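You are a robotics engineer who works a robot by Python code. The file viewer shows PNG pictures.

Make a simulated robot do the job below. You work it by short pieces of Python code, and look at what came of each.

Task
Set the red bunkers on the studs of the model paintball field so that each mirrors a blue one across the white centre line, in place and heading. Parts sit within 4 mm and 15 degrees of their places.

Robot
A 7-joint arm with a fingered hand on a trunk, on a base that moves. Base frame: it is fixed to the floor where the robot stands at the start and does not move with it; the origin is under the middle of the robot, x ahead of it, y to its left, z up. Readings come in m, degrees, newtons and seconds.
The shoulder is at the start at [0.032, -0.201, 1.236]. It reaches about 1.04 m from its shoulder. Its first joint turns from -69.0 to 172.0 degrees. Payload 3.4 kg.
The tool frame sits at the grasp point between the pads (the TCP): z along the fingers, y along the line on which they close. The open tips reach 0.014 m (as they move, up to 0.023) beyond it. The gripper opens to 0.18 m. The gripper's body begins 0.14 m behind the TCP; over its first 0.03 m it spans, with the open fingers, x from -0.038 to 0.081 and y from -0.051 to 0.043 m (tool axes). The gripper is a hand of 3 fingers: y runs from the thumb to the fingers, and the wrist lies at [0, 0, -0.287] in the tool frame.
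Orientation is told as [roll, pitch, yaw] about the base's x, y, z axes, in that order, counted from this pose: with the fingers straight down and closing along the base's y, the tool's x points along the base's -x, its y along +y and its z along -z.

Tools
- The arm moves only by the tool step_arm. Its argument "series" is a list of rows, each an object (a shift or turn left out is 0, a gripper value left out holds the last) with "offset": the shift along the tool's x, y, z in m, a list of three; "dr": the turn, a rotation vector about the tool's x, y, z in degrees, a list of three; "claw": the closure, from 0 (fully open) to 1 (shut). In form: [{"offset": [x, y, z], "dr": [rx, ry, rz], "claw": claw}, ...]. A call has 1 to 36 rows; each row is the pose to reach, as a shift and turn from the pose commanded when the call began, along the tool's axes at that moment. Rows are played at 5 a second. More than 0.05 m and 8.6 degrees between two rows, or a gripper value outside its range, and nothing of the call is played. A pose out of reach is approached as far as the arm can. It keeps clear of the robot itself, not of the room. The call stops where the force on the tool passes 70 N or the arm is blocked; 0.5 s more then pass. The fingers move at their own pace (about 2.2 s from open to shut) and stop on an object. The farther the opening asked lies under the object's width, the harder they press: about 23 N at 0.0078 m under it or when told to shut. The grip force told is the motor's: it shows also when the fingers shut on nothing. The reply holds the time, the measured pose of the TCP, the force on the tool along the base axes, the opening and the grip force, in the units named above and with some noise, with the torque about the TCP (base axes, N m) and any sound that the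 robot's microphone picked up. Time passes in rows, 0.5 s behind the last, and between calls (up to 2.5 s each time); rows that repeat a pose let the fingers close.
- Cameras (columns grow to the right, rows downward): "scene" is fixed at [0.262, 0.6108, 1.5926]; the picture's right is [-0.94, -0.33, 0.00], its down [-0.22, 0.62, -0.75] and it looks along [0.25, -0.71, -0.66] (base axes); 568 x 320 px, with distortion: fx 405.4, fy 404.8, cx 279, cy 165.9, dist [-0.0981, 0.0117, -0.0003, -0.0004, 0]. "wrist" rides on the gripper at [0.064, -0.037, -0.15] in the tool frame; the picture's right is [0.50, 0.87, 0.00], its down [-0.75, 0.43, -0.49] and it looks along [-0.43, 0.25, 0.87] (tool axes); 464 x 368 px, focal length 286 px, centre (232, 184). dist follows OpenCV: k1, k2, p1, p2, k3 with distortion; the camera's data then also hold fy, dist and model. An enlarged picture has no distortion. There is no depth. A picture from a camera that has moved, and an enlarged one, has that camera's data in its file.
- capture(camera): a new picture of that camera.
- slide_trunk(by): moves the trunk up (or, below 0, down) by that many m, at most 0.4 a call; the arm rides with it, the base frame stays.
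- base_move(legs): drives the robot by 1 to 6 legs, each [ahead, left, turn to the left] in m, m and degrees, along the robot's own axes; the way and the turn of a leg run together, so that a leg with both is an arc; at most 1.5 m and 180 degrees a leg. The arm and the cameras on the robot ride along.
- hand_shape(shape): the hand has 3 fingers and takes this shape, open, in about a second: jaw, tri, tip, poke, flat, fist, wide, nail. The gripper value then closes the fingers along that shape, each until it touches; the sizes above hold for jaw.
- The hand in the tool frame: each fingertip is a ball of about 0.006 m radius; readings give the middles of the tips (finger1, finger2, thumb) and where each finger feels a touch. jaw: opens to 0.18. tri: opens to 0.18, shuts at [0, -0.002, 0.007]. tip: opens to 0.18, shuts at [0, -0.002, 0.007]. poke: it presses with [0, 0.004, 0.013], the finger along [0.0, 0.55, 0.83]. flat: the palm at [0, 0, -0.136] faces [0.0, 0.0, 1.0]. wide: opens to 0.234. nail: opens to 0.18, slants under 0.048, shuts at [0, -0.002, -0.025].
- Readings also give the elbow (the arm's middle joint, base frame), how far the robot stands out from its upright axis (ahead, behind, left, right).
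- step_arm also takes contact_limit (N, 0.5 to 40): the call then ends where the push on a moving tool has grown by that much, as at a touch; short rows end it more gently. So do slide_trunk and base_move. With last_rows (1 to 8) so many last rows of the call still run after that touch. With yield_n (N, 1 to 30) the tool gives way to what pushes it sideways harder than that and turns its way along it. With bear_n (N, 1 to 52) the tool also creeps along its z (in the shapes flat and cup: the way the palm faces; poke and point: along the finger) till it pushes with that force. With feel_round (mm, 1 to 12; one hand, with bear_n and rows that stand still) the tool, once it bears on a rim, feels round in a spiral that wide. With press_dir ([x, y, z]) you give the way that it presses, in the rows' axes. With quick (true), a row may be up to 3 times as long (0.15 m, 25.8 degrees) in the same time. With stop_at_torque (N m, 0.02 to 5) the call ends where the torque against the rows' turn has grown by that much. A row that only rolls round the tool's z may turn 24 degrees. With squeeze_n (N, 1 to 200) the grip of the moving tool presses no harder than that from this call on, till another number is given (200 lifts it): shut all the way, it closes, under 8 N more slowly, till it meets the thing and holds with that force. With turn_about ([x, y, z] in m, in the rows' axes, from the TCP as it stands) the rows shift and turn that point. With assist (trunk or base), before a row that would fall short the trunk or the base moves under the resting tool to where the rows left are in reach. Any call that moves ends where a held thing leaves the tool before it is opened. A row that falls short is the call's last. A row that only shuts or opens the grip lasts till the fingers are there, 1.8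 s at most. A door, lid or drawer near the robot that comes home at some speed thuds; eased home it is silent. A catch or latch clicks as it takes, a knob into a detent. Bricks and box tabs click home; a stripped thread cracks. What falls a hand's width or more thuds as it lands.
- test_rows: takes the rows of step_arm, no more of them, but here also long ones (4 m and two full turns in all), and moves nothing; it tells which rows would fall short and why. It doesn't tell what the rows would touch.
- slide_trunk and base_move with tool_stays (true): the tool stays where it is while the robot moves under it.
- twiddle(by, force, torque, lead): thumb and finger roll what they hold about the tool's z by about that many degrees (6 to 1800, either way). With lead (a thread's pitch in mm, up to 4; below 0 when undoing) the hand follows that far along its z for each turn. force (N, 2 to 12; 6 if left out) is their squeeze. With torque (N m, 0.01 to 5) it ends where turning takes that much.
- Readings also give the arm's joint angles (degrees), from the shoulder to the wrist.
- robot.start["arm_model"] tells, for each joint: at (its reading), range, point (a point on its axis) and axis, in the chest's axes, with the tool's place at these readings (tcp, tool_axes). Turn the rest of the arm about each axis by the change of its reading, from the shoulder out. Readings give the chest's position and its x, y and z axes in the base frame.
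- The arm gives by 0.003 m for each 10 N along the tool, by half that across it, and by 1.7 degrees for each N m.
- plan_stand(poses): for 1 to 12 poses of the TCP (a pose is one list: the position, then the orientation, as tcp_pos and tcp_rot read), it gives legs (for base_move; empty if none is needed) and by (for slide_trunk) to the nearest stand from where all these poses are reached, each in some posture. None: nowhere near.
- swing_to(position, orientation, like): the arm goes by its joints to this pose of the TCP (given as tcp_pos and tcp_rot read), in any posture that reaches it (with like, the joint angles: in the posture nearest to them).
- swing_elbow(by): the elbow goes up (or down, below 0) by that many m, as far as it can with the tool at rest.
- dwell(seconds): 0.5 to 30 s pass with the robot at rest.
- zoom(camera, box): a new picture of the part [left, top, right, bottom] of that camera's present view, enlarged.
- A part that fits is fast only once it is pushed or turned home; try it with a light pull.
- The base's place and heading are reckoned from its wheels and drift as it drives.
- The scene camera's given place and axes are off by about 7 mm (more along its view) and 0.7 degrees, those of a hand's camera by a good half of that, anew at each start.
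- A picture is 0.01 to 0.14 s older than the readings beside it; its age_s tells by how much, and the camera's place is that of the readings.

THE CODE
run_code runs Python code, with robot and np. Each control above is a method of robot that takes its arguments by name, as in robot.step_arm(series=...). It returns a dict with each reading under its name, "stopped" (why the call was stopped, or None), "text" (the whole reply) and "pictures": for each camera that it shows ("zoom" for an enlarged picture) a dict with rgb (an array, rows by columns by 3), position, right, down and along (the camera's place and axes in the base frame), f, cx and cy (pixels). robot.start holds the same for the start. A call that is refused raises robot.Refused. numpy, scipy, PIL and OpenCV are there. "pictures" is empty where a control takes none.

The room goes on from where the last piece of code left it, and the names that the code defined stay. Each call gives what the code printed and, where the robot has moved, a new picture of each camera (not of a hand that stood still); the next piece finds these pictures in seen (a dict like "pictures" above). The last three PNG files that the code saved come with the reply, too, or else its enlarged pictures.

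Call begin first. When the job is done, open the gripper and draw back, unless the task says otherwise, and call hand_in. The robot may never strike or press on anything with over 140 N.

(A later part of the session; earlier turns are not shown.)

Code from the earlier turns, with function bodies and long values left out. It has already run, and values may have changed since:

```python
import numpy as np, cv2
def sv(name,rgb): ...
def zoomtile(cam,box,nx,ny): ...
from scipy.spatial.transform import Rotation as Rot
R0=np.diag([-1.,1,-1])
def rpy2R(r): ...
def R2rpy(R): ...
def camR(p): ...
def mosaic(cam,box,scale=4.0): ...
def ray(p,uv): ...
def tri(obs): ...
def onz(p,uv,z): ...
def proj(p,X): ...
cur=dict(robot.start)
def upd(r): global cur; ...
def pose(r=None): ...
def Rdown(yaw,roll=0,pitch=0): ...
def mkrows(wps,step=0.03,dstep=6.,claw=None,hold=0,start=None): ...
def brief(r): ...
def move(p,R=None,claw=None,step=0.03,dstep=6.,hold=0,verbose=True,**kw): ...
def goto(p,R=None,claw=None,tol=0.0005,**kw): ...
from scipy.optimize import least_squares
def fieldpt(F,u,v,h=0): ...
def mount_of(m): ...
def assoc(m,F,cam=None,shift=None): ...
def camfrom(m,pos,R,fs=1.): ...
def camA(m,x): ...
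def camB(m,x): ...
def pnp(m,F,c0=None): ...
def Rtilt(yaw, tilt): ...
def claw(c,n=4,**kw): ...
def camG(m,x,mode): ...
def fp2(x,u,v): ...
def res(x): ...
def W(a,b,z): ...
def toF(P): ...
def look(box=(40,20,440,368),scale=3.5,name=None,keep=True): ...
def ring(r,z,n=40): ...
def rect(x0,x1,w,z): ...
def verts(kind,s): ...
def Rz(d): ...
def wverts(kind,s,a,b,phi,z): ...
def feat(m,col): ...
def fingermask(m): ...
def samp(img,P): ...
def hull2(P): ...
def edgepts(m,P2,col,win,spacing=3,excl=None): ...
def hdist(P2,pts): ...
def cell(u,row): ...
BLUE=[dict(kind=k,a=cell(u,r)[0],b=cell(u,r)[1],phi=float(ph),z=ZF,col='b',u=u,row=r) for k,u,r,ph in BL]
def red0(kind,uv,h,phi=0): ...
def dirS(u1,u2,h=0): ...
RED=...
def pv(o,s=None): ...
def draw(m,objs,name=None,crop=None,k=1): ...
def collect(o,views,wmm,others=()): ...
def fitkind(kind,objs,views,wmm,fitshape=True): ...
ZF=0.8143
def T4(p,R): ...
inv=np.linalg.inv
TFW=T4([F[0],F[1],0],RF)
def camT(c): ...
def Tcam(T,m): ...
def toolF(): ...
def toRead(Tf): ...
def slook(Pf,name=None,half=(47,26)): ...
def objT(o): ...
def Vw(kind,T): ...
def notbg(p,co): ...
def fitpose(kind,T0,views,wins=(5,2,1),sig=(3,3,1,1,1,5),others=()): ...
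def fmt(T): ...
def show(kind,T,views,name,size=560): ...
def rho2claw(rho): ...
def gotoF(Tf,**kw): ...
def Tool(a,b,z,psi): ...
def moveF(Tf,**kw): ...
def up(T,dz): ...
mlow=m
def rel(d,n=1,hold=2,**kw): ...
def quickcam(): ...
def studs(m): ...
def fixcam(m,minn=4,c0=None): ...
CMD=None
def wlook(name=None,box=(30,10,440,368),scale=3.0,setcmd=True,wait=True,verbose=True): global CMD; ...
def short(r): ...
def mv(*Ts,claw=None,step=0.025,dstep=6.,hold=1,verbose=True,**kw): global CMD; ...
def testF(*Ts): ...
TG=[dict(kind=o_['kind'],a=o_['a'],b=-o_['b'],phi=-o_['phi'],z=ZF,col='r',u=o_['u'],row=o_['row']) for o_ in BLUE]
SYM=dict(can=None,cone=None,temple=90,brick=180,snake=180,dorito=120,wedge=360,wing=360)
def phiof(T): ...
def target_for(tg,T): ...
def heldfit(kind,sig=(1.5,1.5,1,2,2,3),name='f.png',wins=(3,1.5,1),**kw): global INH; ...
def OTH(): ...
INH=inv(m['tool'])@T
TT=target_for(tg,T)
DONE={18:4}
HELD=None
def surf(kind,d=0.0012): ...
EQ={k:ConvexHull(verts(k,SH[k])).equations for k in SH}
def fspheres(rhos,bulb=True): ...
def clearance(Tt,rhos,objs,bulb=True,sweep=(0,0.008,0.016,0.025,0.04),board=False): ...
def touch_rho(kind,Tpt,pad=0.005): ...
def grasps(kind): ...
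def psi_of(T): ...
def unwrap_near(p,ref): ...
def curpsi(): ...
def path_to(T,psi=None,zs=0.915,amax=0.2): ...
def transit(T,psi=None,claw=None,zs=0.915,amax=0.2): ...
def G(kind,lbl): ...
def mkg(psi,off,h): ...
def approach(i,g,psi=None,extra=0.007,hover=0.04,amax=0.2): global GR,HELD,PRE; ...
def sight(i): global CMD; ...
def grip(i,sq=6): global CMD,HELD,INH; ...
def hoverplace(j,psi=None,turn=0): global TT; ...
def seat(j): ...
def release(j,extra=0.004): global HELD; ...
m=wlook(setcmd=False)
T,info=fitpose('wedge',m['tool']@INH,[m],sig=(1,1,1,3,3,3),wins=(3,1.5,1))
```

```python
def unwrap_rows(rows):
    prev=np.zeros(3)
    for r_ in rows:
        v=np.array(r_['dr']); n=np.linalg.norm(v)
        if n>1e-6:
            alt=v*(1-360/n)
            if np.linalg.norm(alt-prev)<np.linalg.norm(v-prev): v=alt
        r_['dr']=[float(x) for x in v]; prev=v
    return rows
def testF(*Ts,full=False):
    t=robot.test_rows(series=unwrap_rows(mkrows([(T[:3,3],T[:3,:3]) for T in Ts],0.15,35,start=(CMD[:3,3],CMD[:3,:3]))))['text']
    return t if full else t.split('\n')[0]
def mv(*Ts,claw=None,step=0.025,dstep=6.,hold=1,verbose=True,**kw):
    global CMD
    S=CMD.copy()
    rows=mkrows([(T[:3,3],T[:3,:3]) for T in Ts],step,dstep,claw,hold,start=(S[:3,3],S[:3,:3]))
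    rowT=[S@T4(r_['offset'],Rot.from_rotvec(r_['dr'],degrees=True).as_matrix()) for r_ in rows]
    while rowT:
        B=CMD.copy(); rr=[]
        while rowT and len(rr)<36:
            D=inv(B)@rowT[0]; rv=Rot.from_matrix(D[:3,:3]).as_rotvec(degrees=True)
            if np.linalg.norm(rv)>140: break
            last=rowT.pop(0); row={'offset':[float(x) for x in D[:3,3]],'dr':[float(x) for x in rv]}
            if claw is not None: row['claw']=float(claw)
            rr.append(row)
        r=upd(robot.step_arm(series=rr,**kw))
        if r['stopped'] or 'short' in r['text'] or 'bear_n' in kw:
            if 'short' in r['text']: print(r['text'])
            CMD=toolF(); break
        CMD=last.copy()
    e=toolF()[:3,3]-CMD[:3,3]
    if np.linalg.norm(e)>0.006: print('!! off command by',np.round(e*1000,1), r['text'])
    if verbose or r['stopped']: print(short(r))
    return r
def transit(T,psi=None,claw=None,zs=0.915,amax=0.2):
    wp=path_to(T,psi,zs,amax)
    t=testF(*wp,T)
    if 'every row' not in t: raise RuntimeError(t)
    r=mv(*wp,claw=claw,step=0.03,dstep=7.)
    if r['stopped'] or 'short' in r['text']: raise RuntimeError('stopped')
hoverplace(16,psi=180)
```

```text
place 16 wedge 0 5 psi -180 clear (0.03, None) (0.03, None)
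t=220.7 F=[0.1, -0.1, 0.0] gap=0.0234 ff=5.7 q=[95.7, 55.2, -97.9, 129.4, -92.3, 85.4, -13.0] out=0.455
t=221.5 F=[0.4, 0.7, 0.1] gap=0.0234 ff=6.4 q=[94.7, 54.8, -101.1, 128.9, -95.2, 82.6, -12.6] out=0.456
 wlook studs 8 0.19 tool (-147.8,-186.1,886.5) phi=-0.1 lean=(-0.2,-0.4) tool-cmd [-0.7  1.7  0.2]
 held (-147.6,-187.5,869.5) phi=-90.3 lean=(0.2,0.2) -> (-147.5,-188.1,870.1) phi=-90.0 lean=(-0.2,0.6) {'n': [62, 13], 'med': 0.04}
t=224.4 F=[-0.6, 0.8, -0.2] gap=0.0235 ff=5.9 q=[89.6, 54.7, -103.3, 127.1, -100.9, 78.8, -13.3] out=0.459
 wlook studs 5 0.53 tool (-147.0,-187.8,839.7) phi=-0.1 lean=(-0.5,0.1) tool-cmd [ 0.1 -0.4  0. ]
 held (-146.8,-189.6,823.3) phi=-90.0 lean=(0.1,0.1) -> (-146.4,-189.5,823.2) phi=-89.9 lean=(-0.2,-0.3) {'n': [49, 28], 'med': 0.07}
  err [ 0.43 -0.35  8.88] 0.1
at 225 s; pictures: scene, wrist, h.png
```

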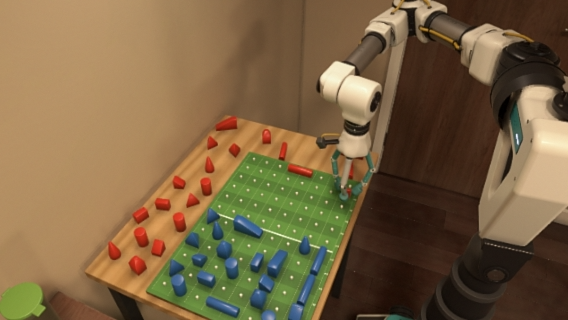

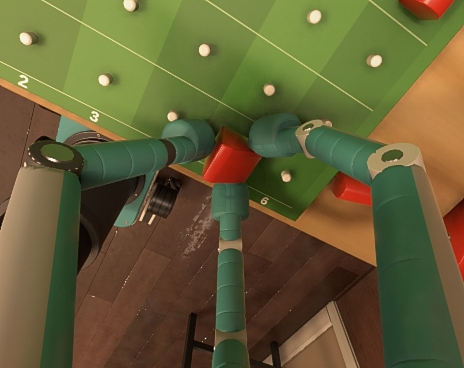

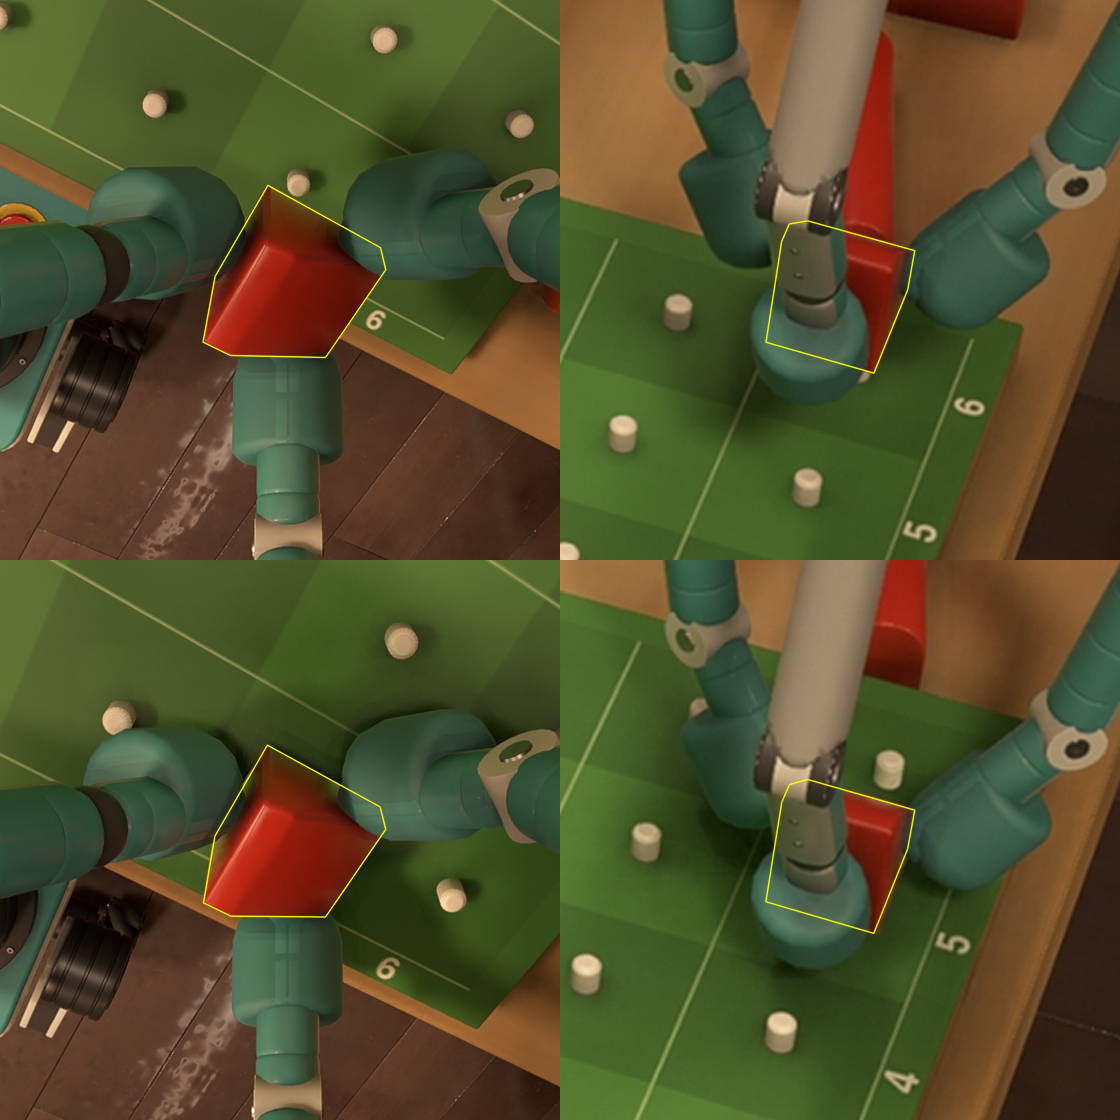

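```python
wlook.__defaults__=(None,(0,0,464,368),3.0,True,True,True)
if seat(16): release(16)
```

```text
t=228.1 F=[-0.6, -0.1, 0.9] gap=0.0241 ff=5.5 q=[88.5, 54.4, -103.6, 126.5, -102.1, 78.2, -13.4] out=0.459 STOP: stopped in row 13: the force on the tool changed by as much as was asked; the commanded pose now lies on the row's line, as far along as the tool got
 wlook studs 6 0.26 tool (-146.5,-188.0,830.4) phi=-0.2 lean=(-0.6,0.1) tool-cmd [-0.3  0.  -0.4]
 held (-145.9,-189.7,813.9) phi=-89.9 lean=(-0.2,-0.4) -> (-146.3,-190.2,812.8) phi=-89.3 lean=(-1.2,-0.6) {'n': [57, 23], 'med': 0.08}
  seat err [ 0.57 -0.95 -1.52] t=228.6 F=[-1.11, -0.11, 0.78] gap=0.0241 ff=5.7 q=[88.5, 54.4, -103.6, 126.5, -102.1, 78.2, -13.4] out=0.459
t=230.3 F=[-0.19, 0.23, 0.61] gap=0.0339 ff=0.1 q=[88.5, 54.4, -103.6, 126.5, -102.1, 78.1, -13.4] out=0.46 [[0.0213, 0.0121, 0.0082], [-0.0198, 0.0123, 0.0074], [0.0, -0.0224, 0.0067]]
t=233.3 F=[-0.5, -0.7, 0.0] gap=0.0339 ff=0.0 q=[93.7, 55.8, -99.0, 128.8, -94.5, 83.6, -13.8] out=0.458
 wlook studs 7 0.12 tool (-146.8,-187.6,892.3) phi=-0.2 lean=(-0.5,0.1) tool-cmd [-0.3  0.4 -0.1]
PLACED 16 wedge (-146.4,-189.9,813.9) phi=-87.9 lean=(-0.1,0.1) err [ 0.43 -0.7  -0.42] want phi -90 {'n': [107, 79], 'med': 0.09}
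at 234 s; pictures: scene, wrist, p.png, r.png
```

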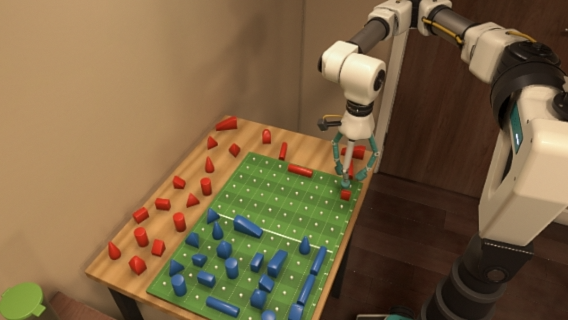

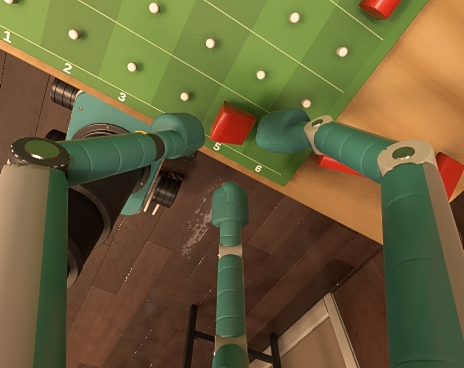

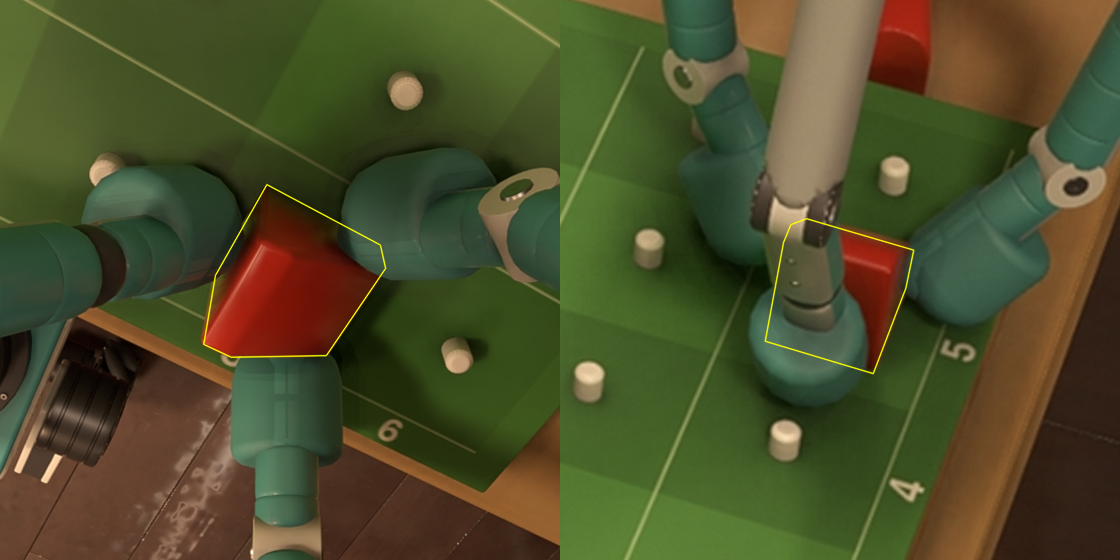

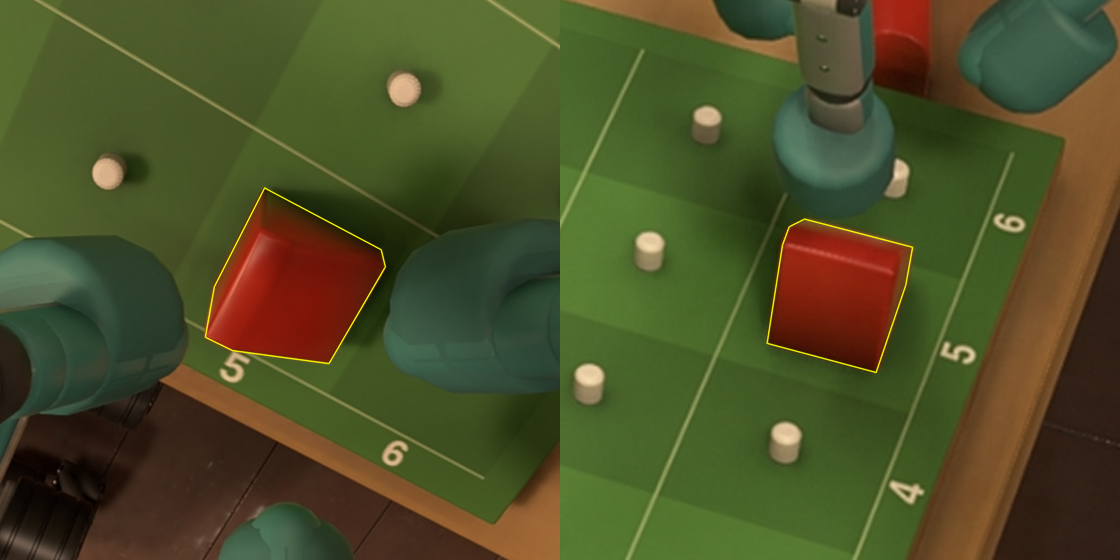

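```python
approach(6,mkg(0,(0,5.0),10),psi=105,extra=0.008)
grip(6)
hoverplace(9,psi=90,turn=180)
```

```text
pick 6 snake psi 105 rho [17.2 17.2 18.6] clear (np.float64(0.00755012163520679), 'board') (np.float64(0.016034199823490712), 'board')
t=237.0 F=[0.8, -0.1, 0.0] gap=0.041 ff=0.2 q=[94.9, 76.4, -96.3, 127.3, -92.7, 86.7, 39.0] out=0.455
t=238.5 F=[0.2, -0.1, 0.1] gap=0.041 ff=0.1 q=[89.5, 75.1, -100.5, 125.8, -99.2, 79.9, 39.5] out=0.458
 wlook studs 6 0.11 tool (-132.0,-306.0,858.9) phi=-75.1 lean=(0.2,-0.1) tool-cmd [-0.5  0.6 -0. ]
 seen (wrist only) (-126.7,-305.4,801.9) phi=104.9 lean=(0.0,0.0) -> (-127.9,-303.7,798.6) phi=104.5 lean=(0.7,0.1) {'n': [267], 'med': 0.1}
t=242.0 F=[0.0, -0.4, 1.1] gap=0.041 ff=0.1 q=[84.8, 73.9, -102.2, 123.6, -103.1, 74.9, 39.6] out=0.46
t=244.4 F=[0.05, -0.07, 0.11] gap=0.0223 ff=6.0 q=[84.7, 73.9, -102.2, 123.6, -103.2, 74.9, 39.6] out=0.46 [[0.0075, 0.0078, 0.0047], [-0.0078, 0.0076, 0.0059], [-0.0003, -0.0193, 0.0076]] ['touch: [[0.0081, 0.0023, 0.0057], [-0.0074, 0.0025, 0.0061], [0.0007, -0.0153, 0.0072]]']
 wlook studs 3 None tool (-131.6,-305.5,816.7) phi=-75.1 lean=(-0.1,0.4) tool-cmd [-0.1  1.1 -2.2]
 gripped (-126.7,-305.4,801.9) phi=104.9 lean=(0.0,0.0) -> (-126.9,-303.7,799.6) phi=104.2 lean=(0.9,-0.2) {'n': [177], 'med': 0.14}
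t=246.5 F=[0.3, -0.2, -0.7] gap=0.0215 ff=5.7 q=[87.5, 75.4, -99.2, 125.4, -99.4, 79.3, 38.9] out=0.458
[[0.0095, 0.0071, 0.0054], [-0.0068, 0.0069, 0.0058], [-0.0003, -0.0193, 0.0076]]
place 9 snake 0 3.5 psi 91 clear (np.float64(0.011770575208107065), ('r', 'wedge', 0, 5)) (np.float64(0.017304570318080317), ('r', 'wedge', 0, 5))
t=249.0 F=[0.6, 0.4, 0.3] gap=0.0213 ff=5.4 q=[93.8, 44.6, -95.3, 128.1, -93.1, 85.9, 85.5] out=0.447
t=250.1 F=[-0.3, 0.4, 0.5] gap=0.021 ff=5.9 q=[90.8, 44.4, -97.0, 127.6, -97.0, 84.2, 85.5] out=0.447
 wlook studs 9 0.17 tool (-153.0,-124.5,883.2) phi=-89.1 lean=(0.9,0.4) tool-cmd [-0.9  2.2 -3.1]
 held (-147.7,-123.9,866.2) phi=90.2 lean=(-0.1,-0.5) -> (-147.8,-123.8,865.5) phi=91.8 lean=(4.3,1.9) {'n': [203, 32], 'med': 0.13}
t=252.8 F=[0.1, -0.4, -0.7] gap=0.0205 ff=5.9 q=[86.4, 45.6, -99.4, 130.2, -107.4, 80.7, 90.3] out=0.429
 wlook studs 9 0.19 tool (-153.9,-127.5,840.2) phi=-91.0 lean=(5.0,1.9) tool-cmd [-0.5 -0.2 -0.3]
 held (-147.4,-126.5,822.9) phi=89.7 lean=(0.2,0.3) -> (-147.6,-126.8,823.1) phi=90.3 lean=(0.9,0.2) {'n': [226, 22], 'med': 0.11}
  err [-0.79 -0.57  8.85] 0.3
 wlook studs 9 0.12 tool (-152.9,-127.7,840.5) phi=-90.9 lean=(6.0,1.8) tool-cmd [ 0.5 -0.7  0.2]
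 held (-146.3,-127.0,823.5) phi=90.3 lean=(-0.1,0.3) -> (-146.0,-126.8,823.6) phi=89.8 lean=(0.0,0.8) {'n': [226, 22], 'med': 0.12}
  err [ 0.83 -0.65  9.31] -0.2
 wlook studs 8 0.16 tool (-153.6,-127.3,840.3) phi=-90.9 lean=(6.2,2.5) tool-cmd [0.2 0.1 0.1]
 held (-146.6,-126.2,823.4) phi=89.8 lean=(-0.2,0.1) -> (-146.6,-126.2,823.6) phi=89.8 lean=(-0.2,0.4) {'n': [226, 22], 'med': 0.11}
  err [ 0.28 -0.04  9.29] -0.2
at 255 s; pictures: scene, wrist, a.png, g.png, h.png
```

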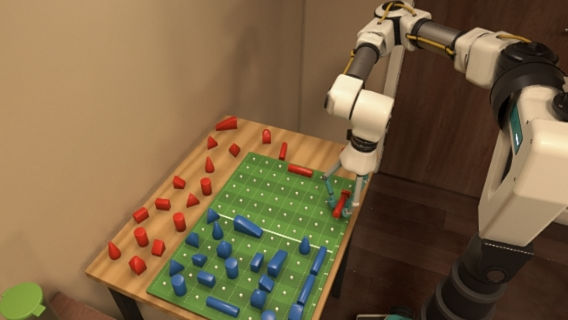

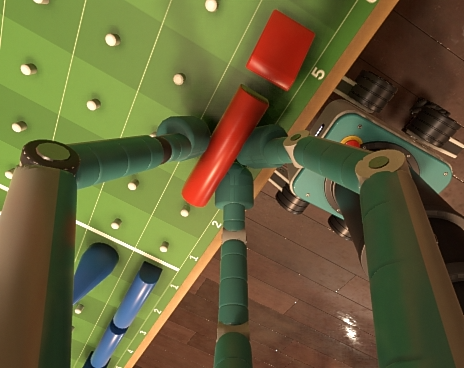

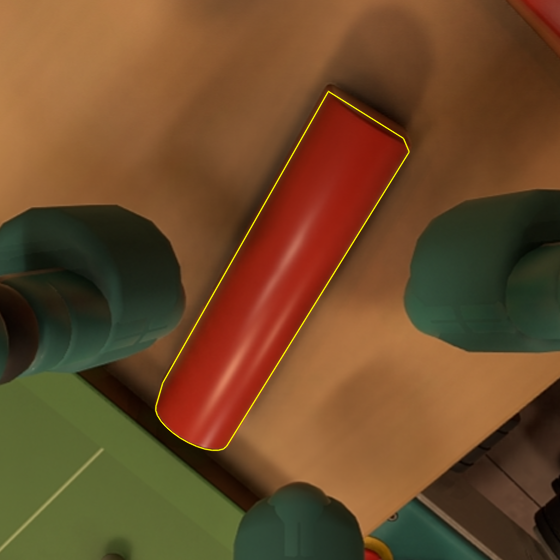

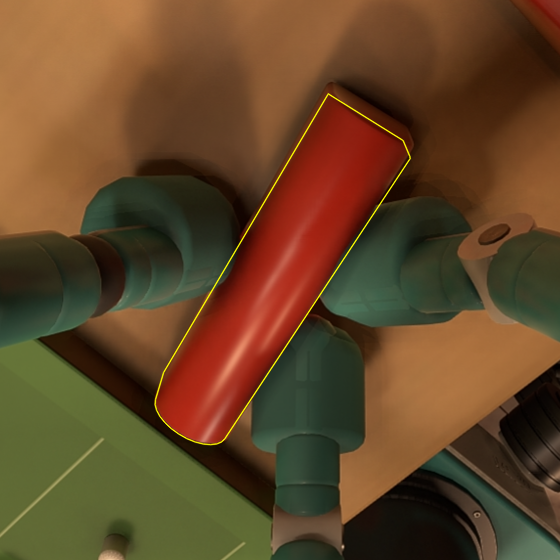

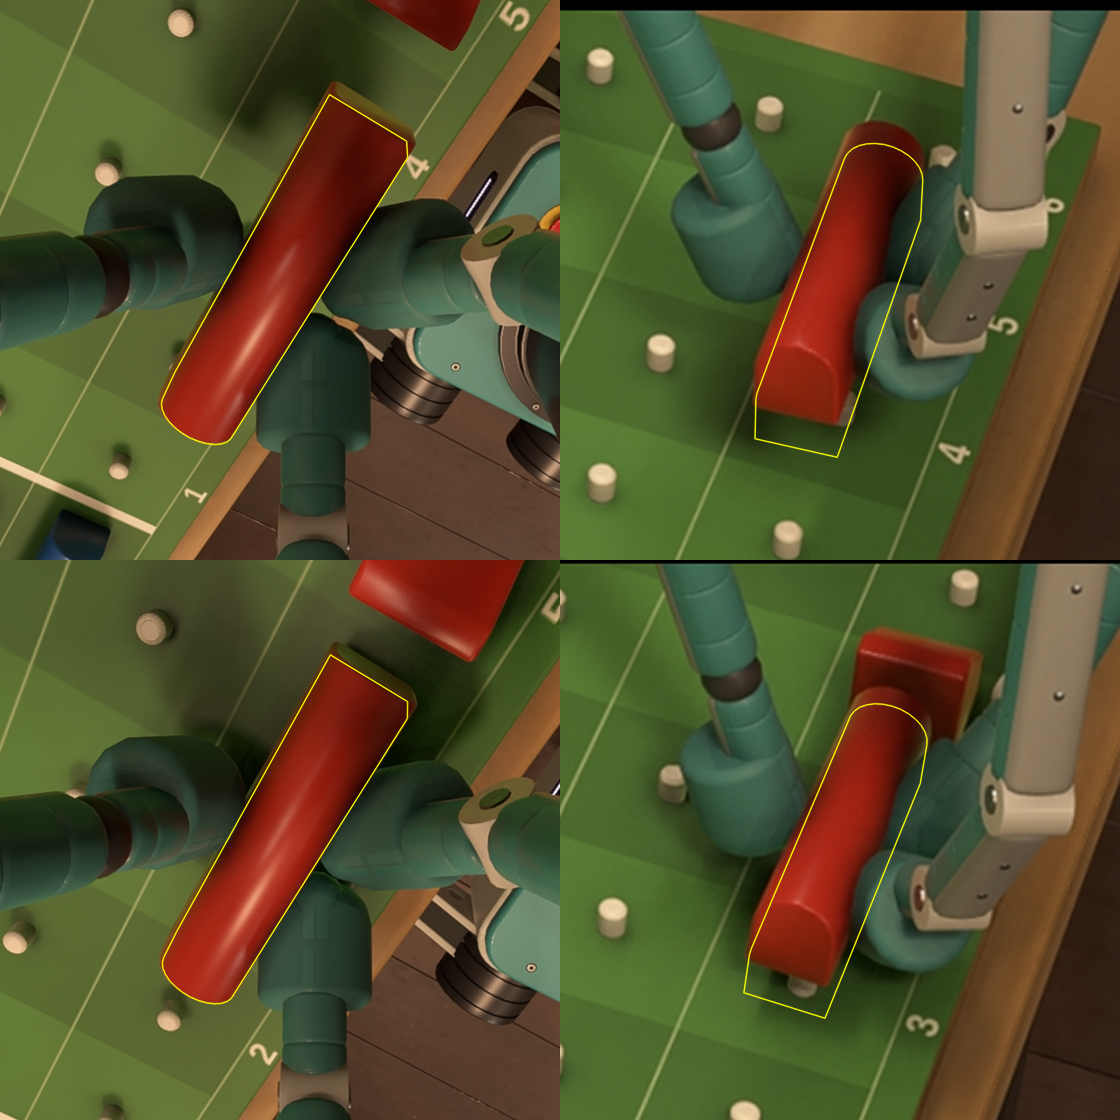

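```python
def chroma(m):
    if 'chr' not in m:
        im=cv2.GaussianBlur(m['rgb'].astype(np.float32),(0,0),0.8); m['chr']=np.log((im[...,0]+4)/(im[...,1]+4))
    return m['chr']
m=wlook(); s=slook((CMD@INH)[:3,3]); mA,sA=m,s
def crop(m,c,h,k=3):
    x,y=int(c[0]),int(c[1]); a=m['rgb'][max(y-h,0):y+h,max(x-h,0):x+h]; ch=chroma(m)[max(y-h,0):y+h,max(x-h,0):x+h]
    col=cv2.applyColorMap(np.clip((ch+0.6)/2.4*255,0,255).astype(np.uint8),cv2.COLORMAP_JET)[...,::-1]
    return cv2.resize(np.hstack([np.clip(a*1.5,0,255).astype(np.uint8),col]),(1200,600),interpolation=cv2.INTER_NEAREST)
V=Vw('snake',CMD@INH)
sv('c1.png',crop(m,proj(m['cam'],V).mean(0),200))
sv('c2.png',crop(mlow,(620,450),220))
sv('c3.png',crop(s,proj(s['cam'],V).mean(0),110))
```

```text
wlook studs 8 0.18 tool (-153.5,-127.2,840.3) phi=-90.9 lean=(6.2,2.5) tool-cmd [0. 0. 0.]
at 256 s; pictures: scene, wrist, c1.png, c2.png, c3.png
```

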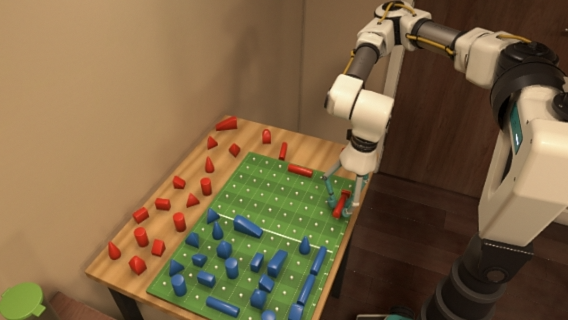

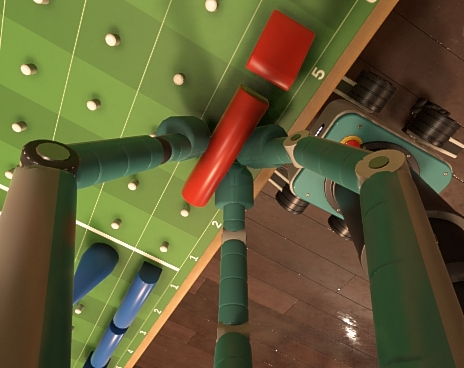

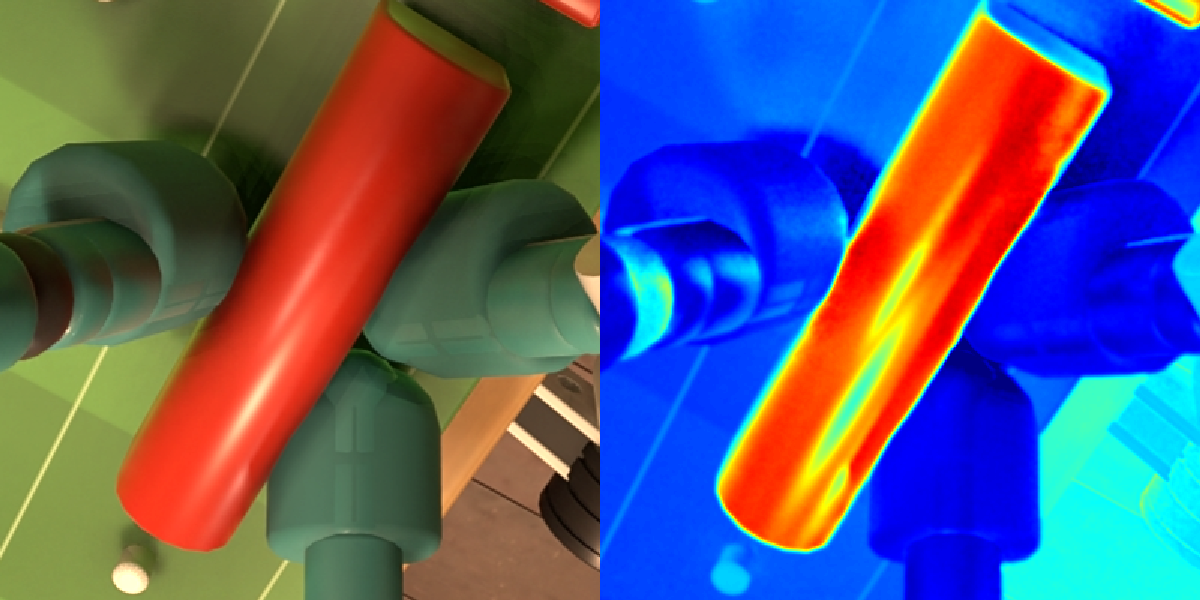

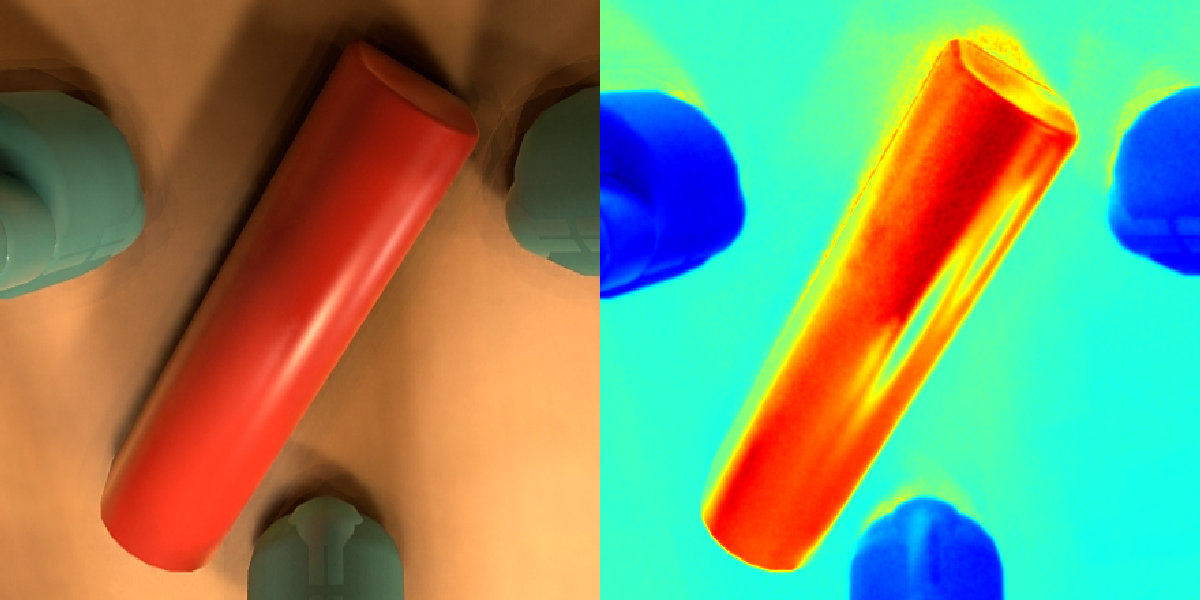

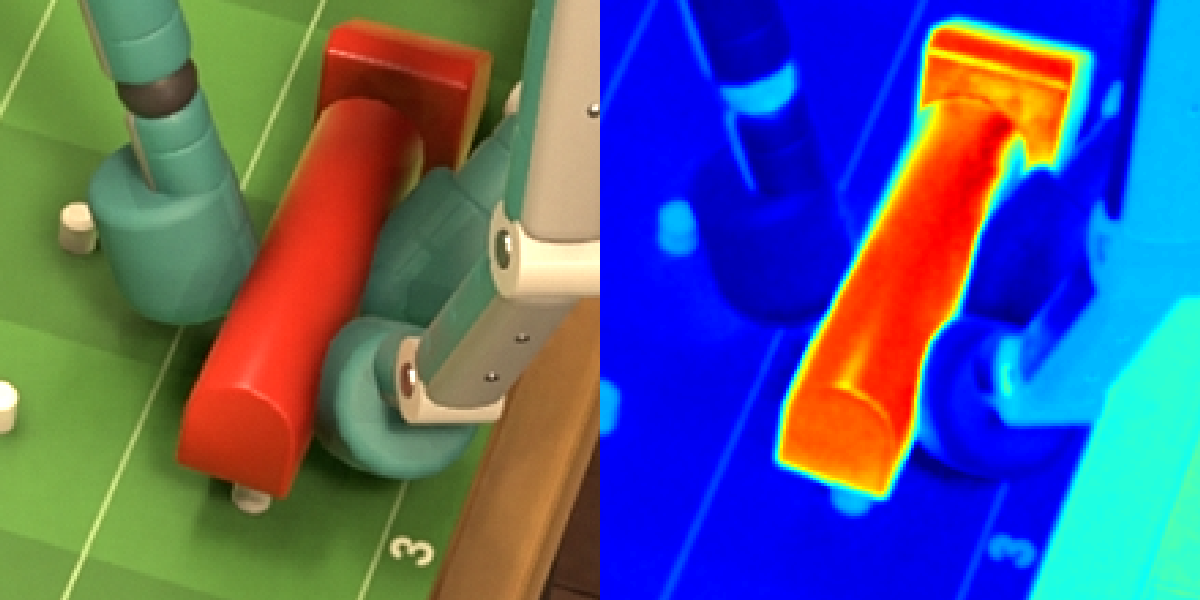

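```python
def facecos(kind,T,c,px):
    Tw=TFW@T; o=Tw[:3,:3].T@(c['position']-Tw[:3,3])
    d=np.c_[(px[:,0]-c['cx'])/c['f'],(px[:,1]-c['cy'])/c['f'],np.ones(len(px))]@camR(c).T@Tw[:3,:3]; d/=np.linalg.norm(d,axis=1)[:,None]
    N=EQ[kind][:,:3]; den=d@N.T; num=-(N@o+EQ[kind][:,3])
    t=np.where(den<-1e-9,num[None]/np.where(den<-1e-9,den,-1),-1e9)
    return -den[np.arange(len(px)),t.argmax(1)]
def edgepts2(m,kind,T,wmm,s):
    c=m['cam']; P2=proj(c,Vw(kind,T)); win=max(2,int(round(wmm/s)))
    H,eq=hull2(P2); ft=feat(m,'r'); hh,ww=ft.shape
    E=np.roll(H,-1,0)-H; L=np.linalg.norm(E,axis=1); cs=np.r_[0,np.cumsum(L)]
    t=np.arange(0,cs[-1],0.7/s); k=np.searchsorted(cs,t,side='right')-1
    Q=H[k]+E[k]*((t-cs[k])/L[k])[:,None]; N=np.c_[E[k,1],-E[k,0]]/L[k][:,None]
    ok=(Q[:,0]>win+4)&(Q[:,0]<ww-win-5)&(Q[:,1]>win+4)&(Q[:,1]<hh-win-5)
    ok&=facecos(kind,T,c,Q-N*(0.8/s))>0.27
    Q=Q[ok];N=N[ok]
    if len(Q)==0: return np.zeros((0,2))
    d=np.arange(-win-3,win+3.01,0.5); S=Q[:,None]+N[:,None]*d[None,:,None]
    v=samp(ft,S); rgb=np.stack([samp(m['rgbf'][c_],S) for c_ in range(3)],-1); out=[]
    for i in range(len(Q)):
        j=np.nonzero((v[i,:-1]>0)&(v[i,1:]<=0))[0]; j=j[(j>=5)&(j<len(d)-7)]
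        if len(j)==0: continue
        j=j[np.argmin(abs(d[j]))]
        if (v[i,j-5:j+1]<=0).any() or (v[i,j+1:j+7]>0).any(): continue
        ci,co=rgb[i,j-4],rgb[i,j+5]; dv=ci-co
        if dv@dv<150 or notbg(None,co): continue
        if co[2]>0.62*co[1] and co[0]>100 and co[0]<1.45*co[1]: continue   # grey links, studs
        al=(rgb[i,j-4:j+6]-co)@dv/(dv@dv)
        out.append(Q[i]+N[i]*(d[j-4]+0.5*(np.clip(al,0,1).sum()-0.5)))
    return np.array(out).reshape(-1,2)
def stray(m,kind,T,others,s):
    """mm^2 of red picture area 0.8..5 mm outside the model outline"""
    c=m['cam']; P=proj(c,Vw(kind,T)); ft=feat(m,'r'); lo=np.maximum(P.min(0)-6/s,0).astype(int); hi=(P.max(0)+6/s).astype(int)
    yy,xx=np.nonzero(ft[lo[1]:hi[1],lo[0]:hi[0]]>0.06); pts=np.c_[xx+lo[0],yy+lo[1]].astype(float)
    if len(pts)==0: return -1
    d=hdist(P,pts)*s; pts=pts[(d>0.8)&(d<5)]
    for q in others:
        if len(pts) and np.hypot(q['a']-T[0,3],q['b']-T[1,3])<0.2:
            Vq=pv(q)
            if ((Vq-c['position'])@camR(c))[:,2].min()>0.03: pts=pts[hdist(proj(c,Vq),pts)*s>1.5]
    return round(len(pts)*s*s)
def fitpose(kind,T0,views,wins=(5,2,1),sig=(3,3,1,1,1,5),others=()):
    x=np.zeros(6); sg=np.r_[np.array(sig[:3])*1e-3,np.radians(sig[3:])]
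    mk=lambda x:T4(T0[:3,3]+x[:3],Rot.from_rotvec(x[3:]).as_matrix()@T0[:3,:3])
    for w in wins:
        V=Vw(kind,mk(x)); obs=[]
        for m in views:
            c=m['cam']; s=((V-c['position'])@camR(c))[:,2].mean()/c['f']*1000
            pts=edgepts2(m,kind,mk(x),w,s)
            for q in others:
                if len(pts) and np.hypot(q['a']-T0[0,3],q['b']-T0[1,3])<0.2:
                    Vq=pv(q)
                    if ((Vq-c['position'])@camR(c))[:,2].min()>0.03: pts=pts[hdist(proj(c,Vq),pts)*s>1.0]
            obs.append((c,pts,s))
        if sum(len(p) for c,p,s in obs)==0: return T0,dict(n=0)
        def er(x):
            V=Vw(kind,mk(x)); return [hdist(proj(c,V),pts)*s if len(pts) else np.zeros(0) for c,pts,s in obs]
        wt=1/0.2/np.sqrt(10)
        for fs in (w*0.7,w*0.35,max(0.25,w*0.2)):
            ww=wt/np.sqrt(1+(np.concatenate(er(x))/fs)**2)
            x=least_squares(lambda x:np.r_[np.concatenate(er(x))*ww,x/sg],x,x_scale=np.r_[[1e-3]*3,[0.03]*3],max_nfev=6).x
    T=mk(x)
    return T,dict(n=[len(p) for c,p,s in obs],med=[round(float(np.median(abs(e))),2) if len(e) else None for e in er(x)],stray=[stray(m,kind,T,others,s) for m,(c,p,s) in zip(views,obs)])
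T,info=fitpose('snake',m['tool']@INH,[mA,sA],wins=(7,5,3,1.5,1),sig=(4,4,5,6,6,3),others=OTH()); print(fmt(T),info); show('snake',T,[mA,sA],'f.png'); print(inv(mA['tool'])@T)
```

```text
(-146.4,-129.5,827.7) phi=89.5 lean=(1.1,-3.0) {'n': [168, 40], 'med': [0.14, 0.32], 'stray': [0, 0]}
[[-0.9999  0.008   0.006   0.0027]
 [ 0.0072  0.9918 -0.1276 -0.0058]
 [-0.007  -0.1276 -0.9918  0.0132]
 [ 0.      0.      0.      1.    ]]
at 256 s; pictures: f.png
```

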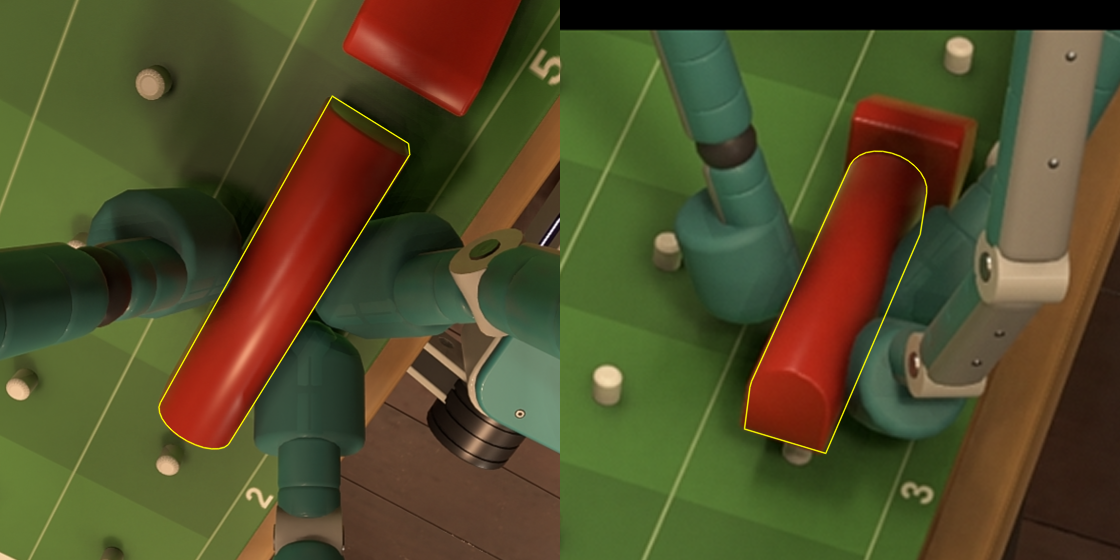

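```python
INH=inv(mA['tool'])@T
print('balls over base mm',np.round((inv(INH)@np.c_[np.array(cur['fingertips']),np.ones(3)].T)[:3].T*1000,1))
def align(j,dz=0.009,n=4,tol=0.0006):
    tg=TG[j]
    for it in range(n):
        mv(up(TT,dz)@inv(INH),step=0.005,verbose=False)
        T,m,s,im=heldfit(tg['kind'],name=None,sig=(1,1,1,1.5,1.5,2),wins=(3,1.5,1))
        e=T[:3,3]-TT[:3,3]; ea=0 if SYM[tg['kind']] is None else (phiof(T)-phiof(TT)+180)%360-180
        print('  err',np.round(e*1000,2),round(ea,1))
        if np.hypot(e[0],e[1])<tol and abs(ea)<1.2: break
    return im
sv('h.png',align(9))
print('balls over base mm',np.round((inv(INH)@np.c_[np.array(cur['fingertips']),np.ones(3)].T)[:3].T*1000,1))
```

```text
balls over base mm [[ -3.6  13.8   6.9]
 [  9.8  12.9   5.1]
 [  3.5 -12.6   7.7]]
 wlook studs 8 0.19 tool (-154.3,-123.2,836.1) phi=-90.4 lean=(7.3,-0.1) tool-cmd [-0.   0.2  0.5]
 held (-146.9,-126.0,823.8) phi=90.0 lean=(0.0,-0.3) -> (-146.7,-125.8,823.1) phi=89.6 lean=(-0.5,-1.3) {'n': [168, 94], 'med': [0.19, 0.17], 'stray': [0, 0]}
  err [0.16 0.43 8.8 ] -0.4
balls over base mm [[ -3.8  13.9   7.8]
 [  9.6  13.1   5.7]
 [  3.5 -12.4   8.2]]
at 257 s; pictures: scene, wrist, h.png
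```

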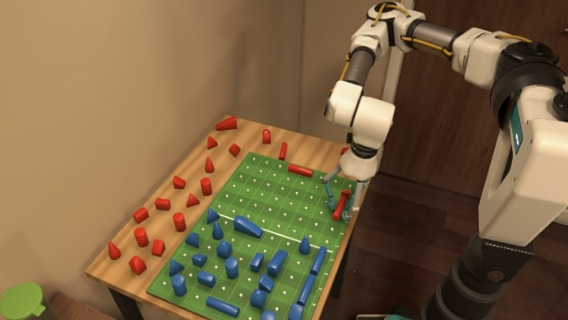

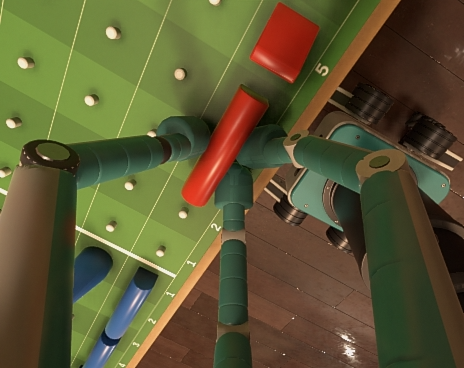

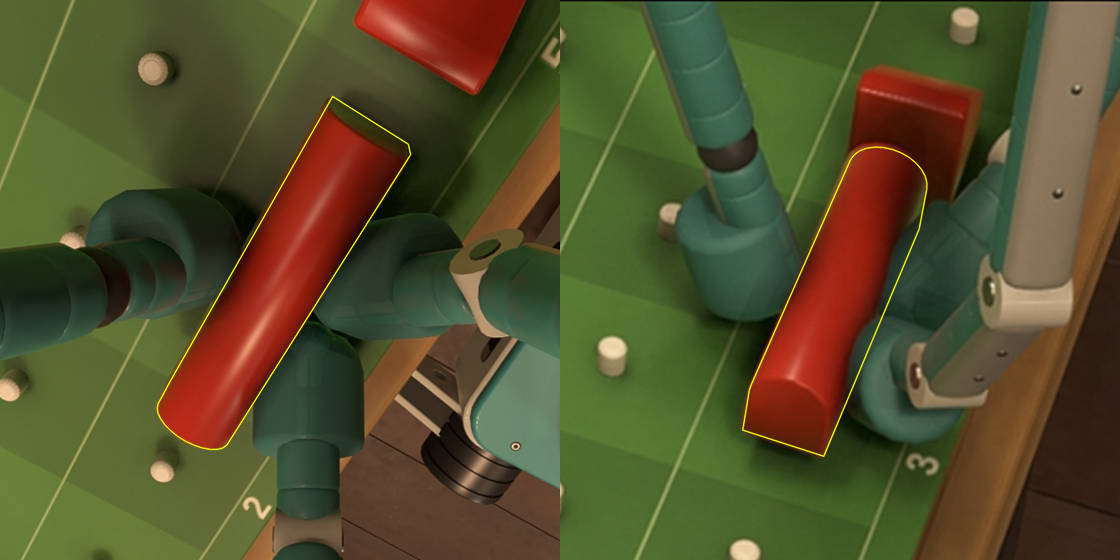

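```python
if seat(9): release(9,extra=0.006)
```

```text
t=260.4 F=[0.5, 0.7, 2.2] gap=0.0212 ff=5.5 q=[85.7, 42.3, -101.4, 130.6, -111.9, 82.2, 94.2] out=0.433 STOP: stopped in row 13: the force on the tool changed by as much as was asked; the commanded pose now lies on the row's line, as far along as the tool got
 wlook studs 7 0.41 tool (-155.4,-123.4,826.2) phi=-90.6 lean=(7.5,-0.3) tool-cmd [-0.1  1.1 -0.6]
 held (-147.8,-126.0,813.2) phi=89.5 lean=(-0.7,-1.2) -> (-147.6,-125.7,813.1) phi=89.4 lean=(-0.8,-2.4) {'n': [174, 102], 'med': [0.18, 0.1], 'stray': [0, 0]}
  seat err [-0.74  0.46 -1.17] t=260.9 F=[0.25, 0.28, 1.32] gap=0.0212 ff=5.9 q=[85.7, 42.3, -101.4, 130.6, -111.9, 82.2, 94.2] out=0.433
t=263.2 F=[0.19, 0.08, 2.89] gap=0.0406 ff=0.1 q=[85.9, 42.4, -101.2, 130.6, -111.5, 82.2, 94.0] out=0.433 [[0.0255, 0.0136, 0.0077], [-0.024, 0.0133, 0.0086], [-0.0004, -0.0275, 0.0076]]
t=266.1 F=[-0.1, 0.2, -0.6] gap=0.0396 ff=0.0 q=[90.9, 43.2, -96.0, 132.8, -103.2, 86.4, 93.5] out=0.428
 wlook studs 15 0.15 tool (-154.1,-123.7,887.5) phi=-90.4 lean=(7.3,-0.1) tool-cmd [ 1.3 -0.3 -0.7]
PLACED 9 snake (-147.0,-125.3,812.7) phi=89.8 lean=(0.1,-3.5) err [-0.17  0.86 -1.61] want phi 90 {'n': [244, 49], 'med': [0.14, 0.04], 'stray': [0, 0]}
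at 267 s; pictures: scene, wrist, p.png, r.png
```

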